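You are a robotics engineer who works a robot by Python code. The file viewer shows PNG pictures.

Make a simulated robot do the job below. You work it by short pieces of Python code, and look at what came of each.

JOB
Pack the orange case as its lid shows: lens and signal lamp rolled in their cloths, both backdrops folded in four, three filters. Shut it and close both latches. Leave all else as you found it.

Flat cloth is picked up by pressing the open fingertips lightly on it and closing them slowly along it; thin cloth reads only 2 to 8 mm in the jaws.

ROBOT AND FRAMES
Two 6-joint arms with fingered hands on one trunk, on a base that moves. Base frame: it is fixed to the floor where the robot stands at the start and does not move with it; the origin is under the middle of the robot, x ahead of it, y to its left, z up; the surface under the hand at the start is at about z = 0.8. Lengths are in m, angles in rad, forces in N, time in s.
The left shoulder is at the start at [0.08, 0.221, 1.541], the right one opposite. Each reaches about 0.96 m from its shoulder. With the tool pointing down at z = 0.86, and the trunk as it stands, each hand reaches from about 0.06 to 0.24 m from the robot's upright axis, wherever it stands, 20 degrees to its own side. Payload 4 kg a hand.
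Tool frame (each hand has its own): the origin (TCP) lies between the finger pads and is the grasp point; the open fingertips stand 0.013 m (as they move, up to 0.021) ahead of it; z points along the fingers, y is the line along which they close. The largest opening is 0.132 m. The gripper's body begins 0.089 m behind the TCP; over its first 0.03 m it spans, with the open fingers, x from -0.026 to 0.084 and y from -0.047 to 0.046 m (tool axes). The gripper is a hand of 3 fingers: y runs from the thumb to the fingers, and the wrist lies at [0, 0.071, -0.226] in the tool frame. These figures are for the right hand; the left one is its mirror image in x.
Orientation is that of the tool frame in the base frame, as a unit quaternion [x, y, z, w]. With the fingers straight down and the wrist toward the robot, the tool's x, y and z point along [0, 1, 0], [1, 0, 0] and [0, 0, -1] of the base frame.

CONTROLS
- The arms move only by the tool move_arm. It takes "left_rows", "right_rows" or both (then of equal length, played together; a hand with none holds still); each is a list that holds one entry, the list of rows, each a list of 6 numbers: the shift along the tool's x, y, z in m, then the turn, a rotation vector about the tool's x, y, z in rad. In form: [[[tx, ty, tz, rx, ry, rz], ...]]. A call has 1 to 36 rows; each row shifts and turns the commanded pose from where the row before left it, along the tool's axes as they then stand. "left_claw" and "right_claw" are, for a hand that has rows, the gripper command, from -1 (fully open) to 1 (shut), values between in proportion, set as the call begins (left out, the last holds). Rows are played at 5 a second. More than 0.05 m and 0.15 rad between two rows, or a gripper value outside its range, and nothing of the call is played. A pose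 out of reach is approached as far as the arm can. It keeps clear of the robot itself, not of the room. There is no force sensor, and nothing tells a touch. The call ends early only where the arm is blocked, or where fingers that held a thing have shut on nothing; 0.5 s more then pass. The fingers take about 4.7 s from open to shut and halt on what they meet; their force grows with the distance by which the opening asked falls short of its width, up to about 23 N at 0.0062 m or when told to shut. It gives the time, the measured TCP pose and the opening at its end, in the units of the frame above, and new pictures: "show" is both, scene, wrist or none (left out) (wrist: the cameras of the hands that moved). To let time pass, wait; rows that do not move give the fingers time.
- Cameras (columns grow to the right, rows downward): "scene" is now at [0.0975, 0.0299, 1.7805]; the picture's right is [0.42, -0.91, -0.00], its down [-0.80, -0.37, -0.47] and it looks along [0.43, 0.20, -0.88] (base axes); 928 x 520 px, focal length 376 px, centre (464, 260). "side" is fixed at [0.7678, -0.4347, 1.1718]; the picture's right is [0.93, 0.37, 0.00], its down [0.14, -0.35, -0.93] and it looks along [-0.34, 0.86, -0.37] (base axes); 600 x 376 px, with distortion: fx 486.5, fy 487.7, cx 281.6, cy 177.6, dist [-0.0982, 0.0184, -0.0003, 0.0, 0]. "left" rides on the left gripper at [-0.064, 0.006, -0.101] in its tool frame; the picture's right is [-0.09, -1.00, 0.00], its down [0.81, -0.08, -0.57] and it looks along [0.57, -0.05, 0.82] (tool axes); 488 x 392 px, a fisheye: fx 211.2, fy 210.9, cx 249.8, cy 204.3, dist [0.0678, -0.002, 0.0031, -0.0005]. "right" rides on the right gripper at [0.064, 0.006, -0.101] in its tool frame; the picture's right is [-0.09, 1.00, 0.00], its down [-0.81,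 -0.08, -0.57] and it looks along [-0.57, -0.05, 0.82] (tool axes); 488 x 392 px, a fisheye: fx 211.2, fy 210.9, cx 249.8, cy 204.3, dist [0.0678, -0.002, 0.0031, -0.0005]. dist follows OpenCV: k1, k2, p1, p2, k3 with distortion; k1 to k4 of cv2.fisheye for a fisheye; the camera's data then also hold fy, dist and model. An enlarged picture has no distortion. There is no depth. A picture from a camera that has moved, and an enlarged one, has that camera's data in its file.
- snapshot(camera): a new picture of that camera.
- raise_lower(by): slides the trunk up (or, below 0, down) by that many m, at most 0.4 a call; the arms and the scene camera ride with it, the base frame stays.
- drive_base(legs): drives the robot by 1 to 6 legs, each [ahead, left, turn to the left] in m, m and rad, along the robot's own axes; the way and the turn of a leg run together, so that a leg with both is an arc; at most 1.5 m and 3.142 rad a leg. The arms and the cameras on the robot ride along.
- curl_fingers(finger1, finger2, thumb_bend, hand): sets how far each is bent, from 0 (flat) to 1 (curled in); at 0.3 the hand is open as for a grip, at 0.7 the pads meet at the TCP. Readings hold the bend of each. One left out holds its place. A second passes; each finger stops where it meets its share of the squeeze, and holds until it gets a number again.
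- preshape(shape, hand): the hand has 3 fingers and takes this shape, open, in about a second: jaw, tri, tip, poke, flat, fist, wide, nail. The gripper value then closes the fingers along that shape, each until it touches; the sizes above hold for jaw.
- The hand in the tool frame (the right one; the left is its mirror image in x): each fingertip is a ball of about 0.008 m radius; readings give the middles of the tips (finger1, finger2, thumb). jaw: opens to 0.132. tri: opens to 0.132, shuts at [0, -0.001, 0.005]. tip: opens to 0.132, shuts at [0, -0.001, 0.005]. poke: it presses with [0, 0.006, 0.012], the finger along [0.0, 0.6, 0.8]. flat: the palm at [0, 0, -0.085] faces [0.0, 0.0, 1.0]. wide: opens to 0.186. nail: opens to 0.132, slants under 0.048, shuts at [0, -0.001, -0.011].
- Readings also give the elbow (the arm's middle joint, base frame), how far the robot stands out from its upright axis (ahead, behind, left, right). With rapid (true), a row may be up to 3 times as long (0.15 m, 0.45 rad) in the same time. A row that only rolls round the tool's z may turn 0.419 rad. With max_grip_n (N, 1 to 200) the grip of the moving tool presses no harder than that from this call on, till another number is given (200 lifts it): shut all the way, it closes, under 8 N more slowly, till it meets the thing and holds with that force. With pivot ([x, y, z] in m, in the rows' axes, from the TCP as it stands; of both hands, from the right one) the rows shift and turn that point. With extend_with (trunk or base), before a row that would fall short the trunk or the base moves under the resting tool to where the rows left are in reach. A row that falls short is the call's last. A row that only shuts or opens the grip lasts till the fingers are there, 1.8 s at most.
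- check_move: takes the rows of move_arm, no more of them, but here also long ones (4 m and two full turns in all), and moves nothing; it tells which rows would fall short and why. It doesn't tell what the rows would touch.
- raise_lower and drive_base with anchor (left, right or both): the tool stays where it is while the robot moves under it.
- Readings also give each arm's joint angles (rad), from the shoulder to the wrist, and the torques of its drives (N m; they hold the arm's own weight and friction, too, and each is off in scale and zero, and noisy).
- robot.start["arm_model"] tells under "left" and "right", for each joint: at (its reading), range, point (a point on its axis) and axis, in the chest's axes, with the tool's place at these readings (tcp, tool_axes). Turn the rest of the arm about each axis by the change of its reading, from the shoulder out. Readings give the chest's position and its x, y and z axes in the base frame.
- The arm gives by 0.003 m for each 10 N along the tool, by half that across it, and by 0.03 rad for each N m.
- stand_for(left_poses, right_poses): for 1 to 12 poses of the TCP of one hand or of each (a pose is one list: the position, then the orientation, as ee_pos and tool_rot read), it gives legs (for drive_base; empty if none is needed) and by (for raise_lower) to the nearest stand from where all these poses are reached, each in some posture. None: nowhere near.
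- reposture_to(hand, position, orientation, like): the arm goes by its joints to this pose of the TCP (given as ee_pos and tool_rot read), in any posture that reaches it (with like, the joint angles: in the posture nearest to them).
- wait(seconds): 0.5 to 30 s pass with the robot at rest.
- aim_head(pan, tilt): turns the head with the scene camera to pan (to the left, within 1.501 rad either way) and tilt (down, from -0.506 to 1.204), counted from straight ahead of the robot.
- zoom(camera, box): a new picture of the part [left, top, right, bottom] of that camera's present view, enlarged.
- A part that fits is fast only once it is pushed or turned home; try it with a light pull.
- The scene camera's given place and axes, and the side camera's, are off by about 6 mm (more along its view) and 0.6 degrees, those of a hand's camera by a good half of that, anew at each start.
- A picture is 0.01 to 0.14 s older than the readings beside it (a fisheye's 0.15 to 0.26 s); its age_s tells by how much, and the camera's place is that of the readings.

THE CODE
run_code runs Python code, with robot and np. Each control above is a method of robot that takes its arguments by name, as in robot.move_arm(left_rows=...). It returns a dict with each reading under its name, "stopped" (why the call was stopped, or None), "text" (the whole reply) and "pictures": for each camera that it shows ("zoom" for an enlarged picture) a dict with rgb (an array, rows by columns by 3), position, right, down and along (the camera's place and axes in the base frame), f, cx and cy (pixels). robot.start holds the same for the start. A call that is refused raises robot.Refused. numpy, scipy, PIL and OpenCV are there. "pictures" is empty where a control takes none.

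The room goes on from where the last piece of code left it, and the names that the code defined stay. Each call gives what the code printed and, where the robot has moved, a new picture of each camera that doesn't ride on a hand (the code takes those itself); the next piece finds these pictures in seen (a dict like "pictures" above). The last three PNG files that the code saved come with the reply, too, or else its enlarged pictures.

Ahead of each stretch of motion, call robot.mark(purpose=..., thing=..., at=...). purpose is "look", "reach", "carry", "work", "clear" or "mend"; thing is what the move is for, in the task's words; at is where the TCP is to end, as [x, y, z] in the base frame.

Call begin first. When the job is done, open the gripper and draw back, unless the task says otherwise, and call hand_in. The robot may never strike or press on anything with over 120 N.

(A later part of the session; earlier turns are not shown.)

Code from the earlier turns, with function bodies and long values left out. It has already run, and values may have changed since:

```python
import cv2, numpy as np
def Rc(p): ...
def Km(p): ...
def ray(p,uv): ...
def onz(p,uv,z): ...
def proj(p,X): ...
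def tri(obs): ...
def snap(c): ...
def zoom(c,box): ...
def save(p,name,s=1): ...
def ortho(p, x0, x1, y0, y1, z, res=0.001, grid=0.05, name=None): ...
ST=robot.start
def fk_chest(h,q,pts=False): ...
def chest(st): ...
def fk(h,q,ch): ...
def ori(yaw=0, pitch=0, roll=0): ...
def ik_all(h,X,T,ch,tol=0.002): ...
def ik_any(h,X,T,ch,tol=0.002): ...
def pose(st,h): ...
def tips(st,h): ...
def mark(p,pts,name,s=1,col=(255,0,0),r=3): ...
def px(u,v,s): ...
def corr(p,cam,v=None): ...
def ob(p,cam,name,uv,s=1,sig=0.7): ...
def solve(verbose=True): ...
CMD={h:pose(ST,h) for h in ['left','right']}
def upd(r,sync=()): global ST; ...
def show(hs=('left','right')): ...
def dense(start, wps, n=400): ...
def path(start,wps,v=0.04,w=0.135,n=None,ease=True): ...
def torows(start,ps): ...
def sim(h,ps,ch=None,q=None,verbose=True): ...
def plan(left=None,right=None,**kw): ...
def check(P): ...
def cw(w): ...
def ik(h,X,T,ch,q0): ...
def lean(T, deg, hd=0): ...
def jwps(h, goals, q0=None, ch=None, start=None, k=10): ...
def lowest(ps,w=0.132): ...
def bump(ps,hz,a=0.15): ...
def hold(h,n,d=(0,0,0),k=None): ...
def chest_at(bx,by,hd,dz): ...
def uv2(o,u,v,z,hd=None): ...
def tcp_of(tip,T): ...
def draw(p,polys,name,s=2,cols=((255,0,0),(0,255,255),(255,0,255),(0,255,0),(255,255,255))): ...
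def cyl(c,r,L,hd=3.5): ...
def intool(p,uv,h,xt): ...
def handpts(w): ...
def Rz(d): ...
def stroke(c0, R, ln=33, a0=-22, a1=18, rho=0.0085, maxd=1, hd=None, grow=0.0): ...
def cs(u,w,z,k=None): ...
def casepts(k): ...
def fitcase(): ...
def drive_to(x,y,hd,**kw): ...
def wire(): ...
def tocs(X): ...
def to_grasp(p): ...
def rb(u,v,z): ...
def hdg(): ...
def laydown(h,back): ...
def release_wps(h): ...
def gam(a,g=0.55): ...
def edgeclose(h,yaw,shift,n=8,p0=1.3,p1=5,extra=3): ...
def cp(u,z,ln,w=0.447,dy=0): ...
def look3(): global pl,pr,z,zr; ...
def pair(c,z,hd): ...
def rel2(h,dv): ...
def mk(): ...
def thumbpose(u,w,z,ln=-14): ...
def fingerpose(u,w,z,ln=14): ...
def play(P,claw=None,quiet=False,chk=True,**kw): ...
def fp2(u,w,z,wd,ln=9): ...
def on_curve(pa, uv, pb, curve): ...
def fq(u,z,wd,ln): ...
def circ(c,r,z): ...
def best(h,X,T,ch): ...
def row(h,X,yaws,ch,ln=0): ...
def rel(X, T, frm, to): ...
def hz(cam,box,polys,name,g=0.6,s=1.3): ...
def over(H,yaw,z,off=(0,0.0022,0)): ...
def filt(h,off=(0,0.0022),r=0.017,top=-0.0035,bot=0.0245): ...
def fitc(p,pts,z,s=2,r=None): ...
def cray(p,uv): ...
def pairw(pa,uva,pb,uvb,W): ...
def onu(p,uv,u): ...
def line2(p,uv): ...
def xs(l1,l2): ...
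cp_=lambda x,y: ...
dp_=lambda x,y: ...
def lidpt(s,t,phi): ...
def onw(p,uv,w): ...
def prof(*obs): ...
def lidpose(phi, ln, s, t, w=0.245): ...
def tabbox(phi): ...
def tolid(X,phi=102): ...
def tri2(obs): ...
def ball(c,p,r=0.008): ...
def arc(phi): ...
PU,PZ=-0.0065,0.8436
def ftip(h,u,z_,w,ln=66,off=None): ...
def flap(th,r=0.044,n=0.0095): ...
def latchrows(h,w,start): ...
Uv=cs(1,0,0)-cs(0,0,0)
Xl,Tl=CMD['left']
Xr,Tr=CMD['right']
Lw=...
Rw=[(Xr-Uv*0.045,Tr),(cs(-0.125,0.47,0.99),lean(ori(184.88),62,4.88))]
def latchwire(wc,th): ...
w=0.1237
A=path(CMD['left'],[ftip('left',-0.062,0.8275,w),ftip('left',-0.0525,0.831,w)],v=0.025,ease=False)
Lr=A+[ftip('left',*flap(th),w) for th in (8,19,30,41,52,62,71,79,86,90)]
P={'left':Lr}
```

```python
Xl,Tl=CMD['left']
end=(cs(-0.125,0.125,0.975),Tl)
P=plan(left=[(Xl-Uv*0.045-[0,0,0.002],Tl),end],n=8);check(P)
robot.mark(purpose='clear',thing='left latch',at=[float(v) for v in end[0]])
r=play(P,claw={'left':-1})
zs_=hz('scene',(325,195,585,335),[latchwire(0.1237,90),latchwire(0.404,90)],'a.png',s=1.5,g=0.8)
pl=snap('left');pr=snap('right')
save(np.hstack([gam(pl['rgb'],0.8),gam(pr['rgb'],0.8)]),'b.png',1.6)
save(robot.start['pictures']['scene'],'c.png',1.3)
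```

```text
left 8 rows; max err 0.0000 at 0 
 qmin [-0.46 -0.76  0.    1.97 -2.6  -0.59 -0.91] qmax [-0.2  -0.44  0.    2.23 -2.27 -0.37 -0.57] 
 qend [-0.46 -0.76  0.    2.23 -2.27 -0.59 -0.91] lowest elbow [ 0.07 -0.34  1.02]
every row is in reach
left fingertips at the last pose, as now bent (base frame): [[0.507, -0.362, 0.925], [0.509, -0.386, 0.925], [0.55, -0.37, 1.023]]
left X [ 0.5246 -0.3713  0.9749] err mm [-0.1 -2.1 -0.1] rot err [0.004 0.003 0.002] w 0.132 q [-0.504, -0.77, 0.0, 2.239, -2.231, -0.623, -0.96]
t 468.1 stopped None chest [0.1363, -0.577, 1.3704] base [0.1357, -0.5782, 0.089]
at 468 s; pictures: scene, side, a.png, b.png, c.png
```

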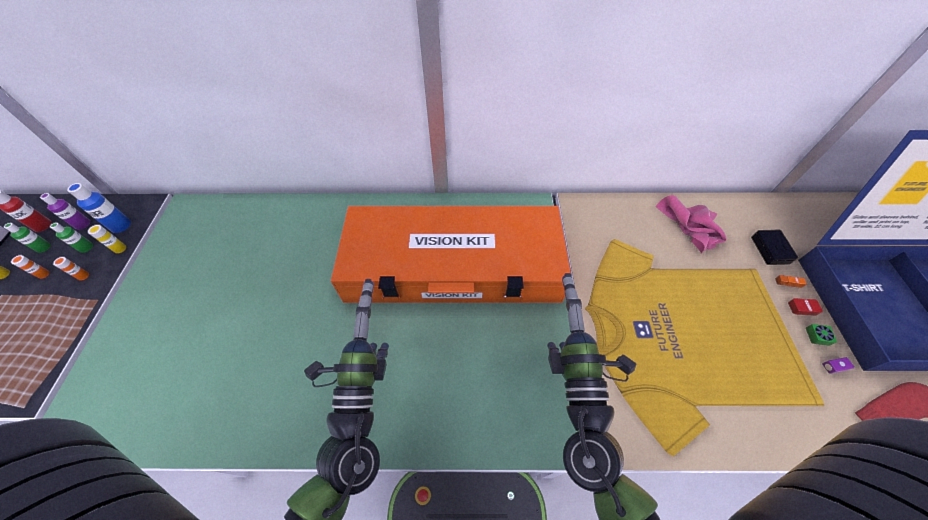

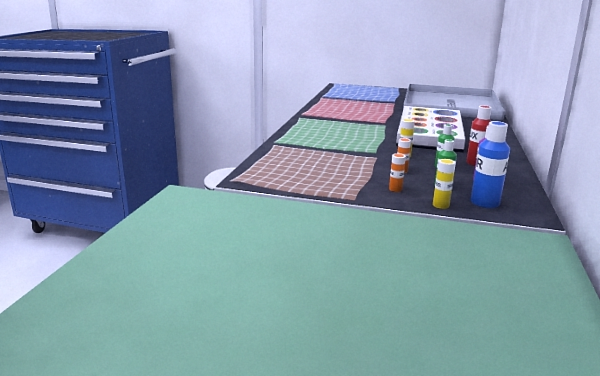

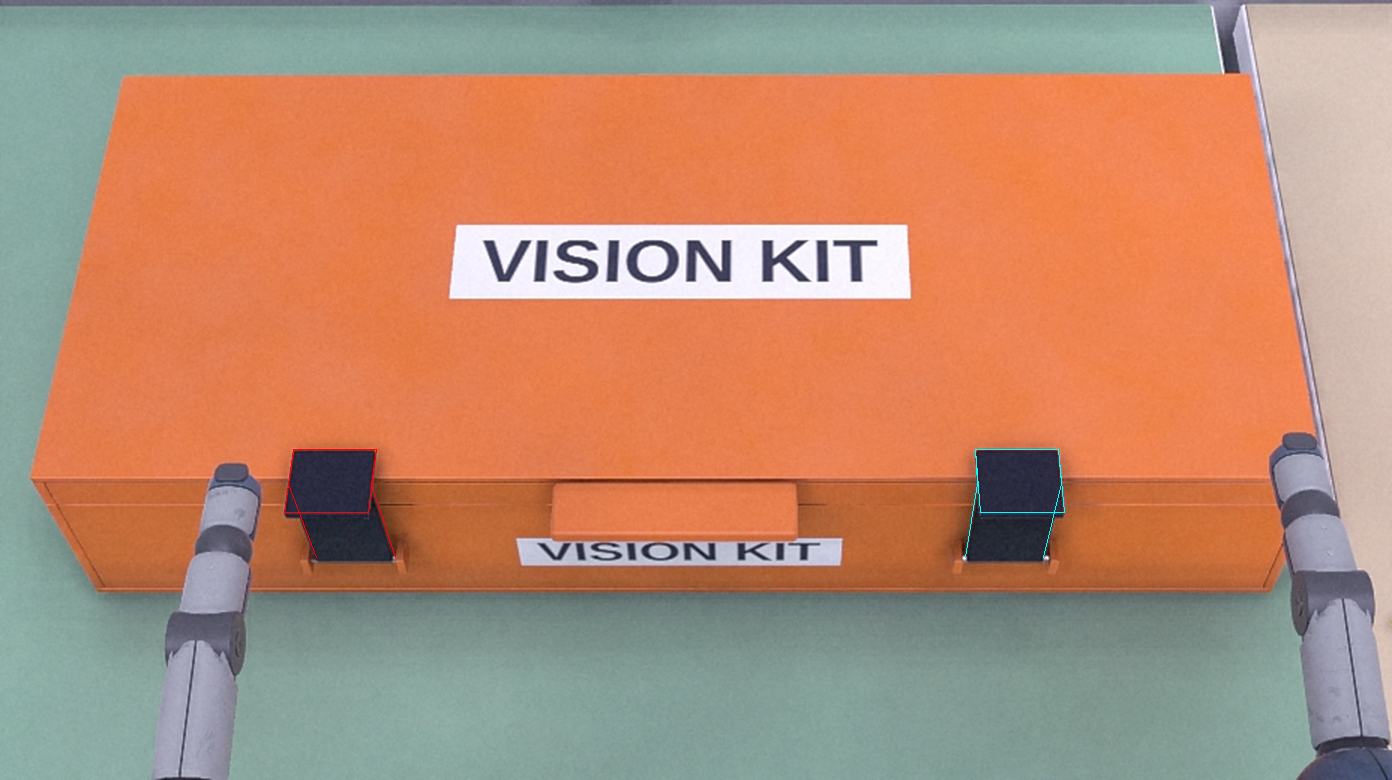

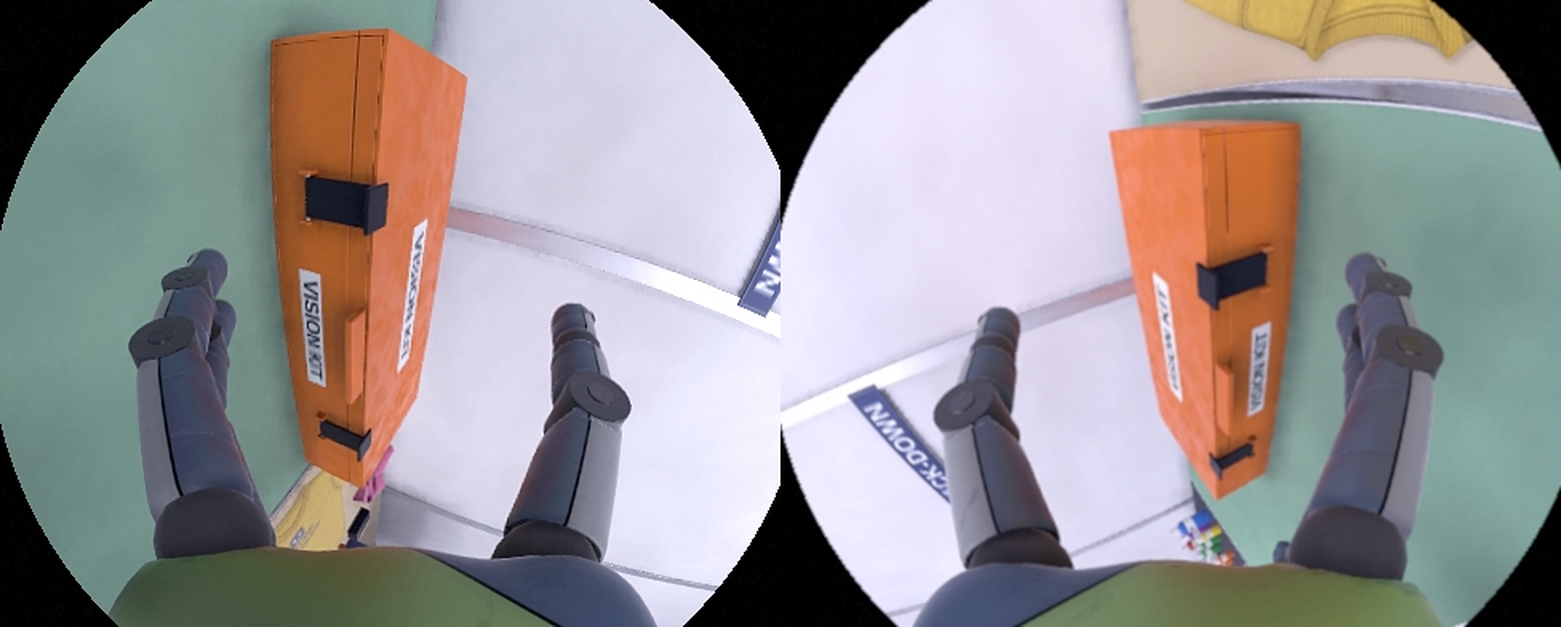

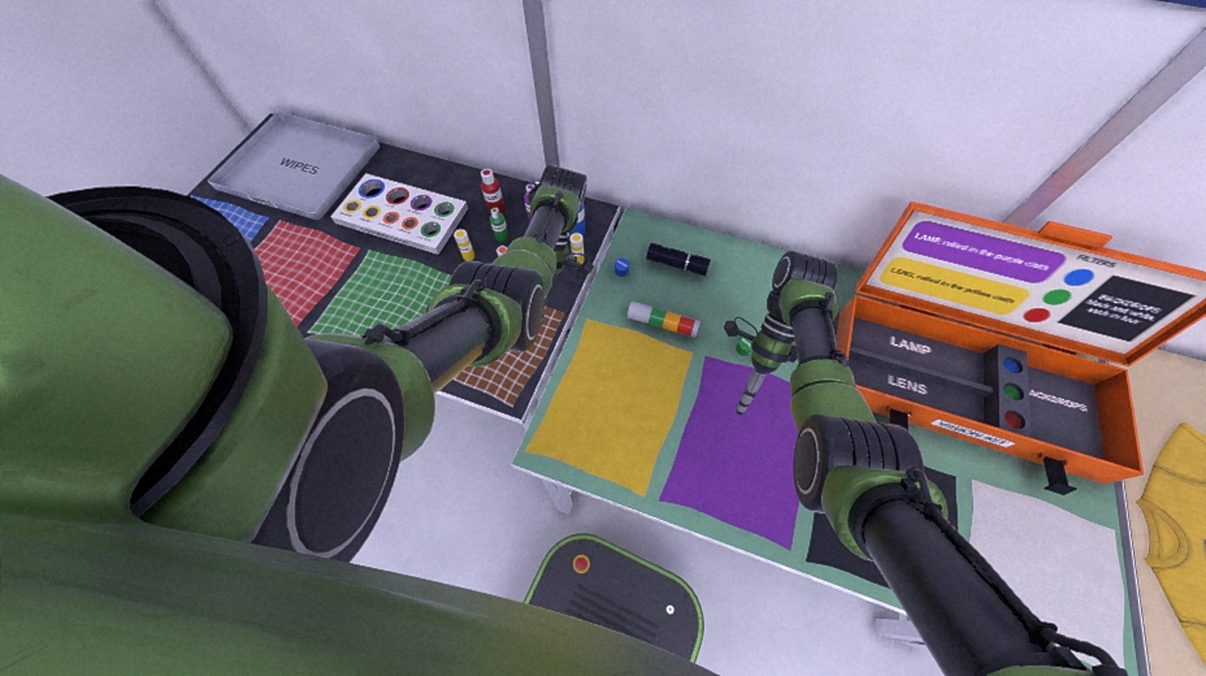

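Request:
hand_in()

```text
Handed in.
```

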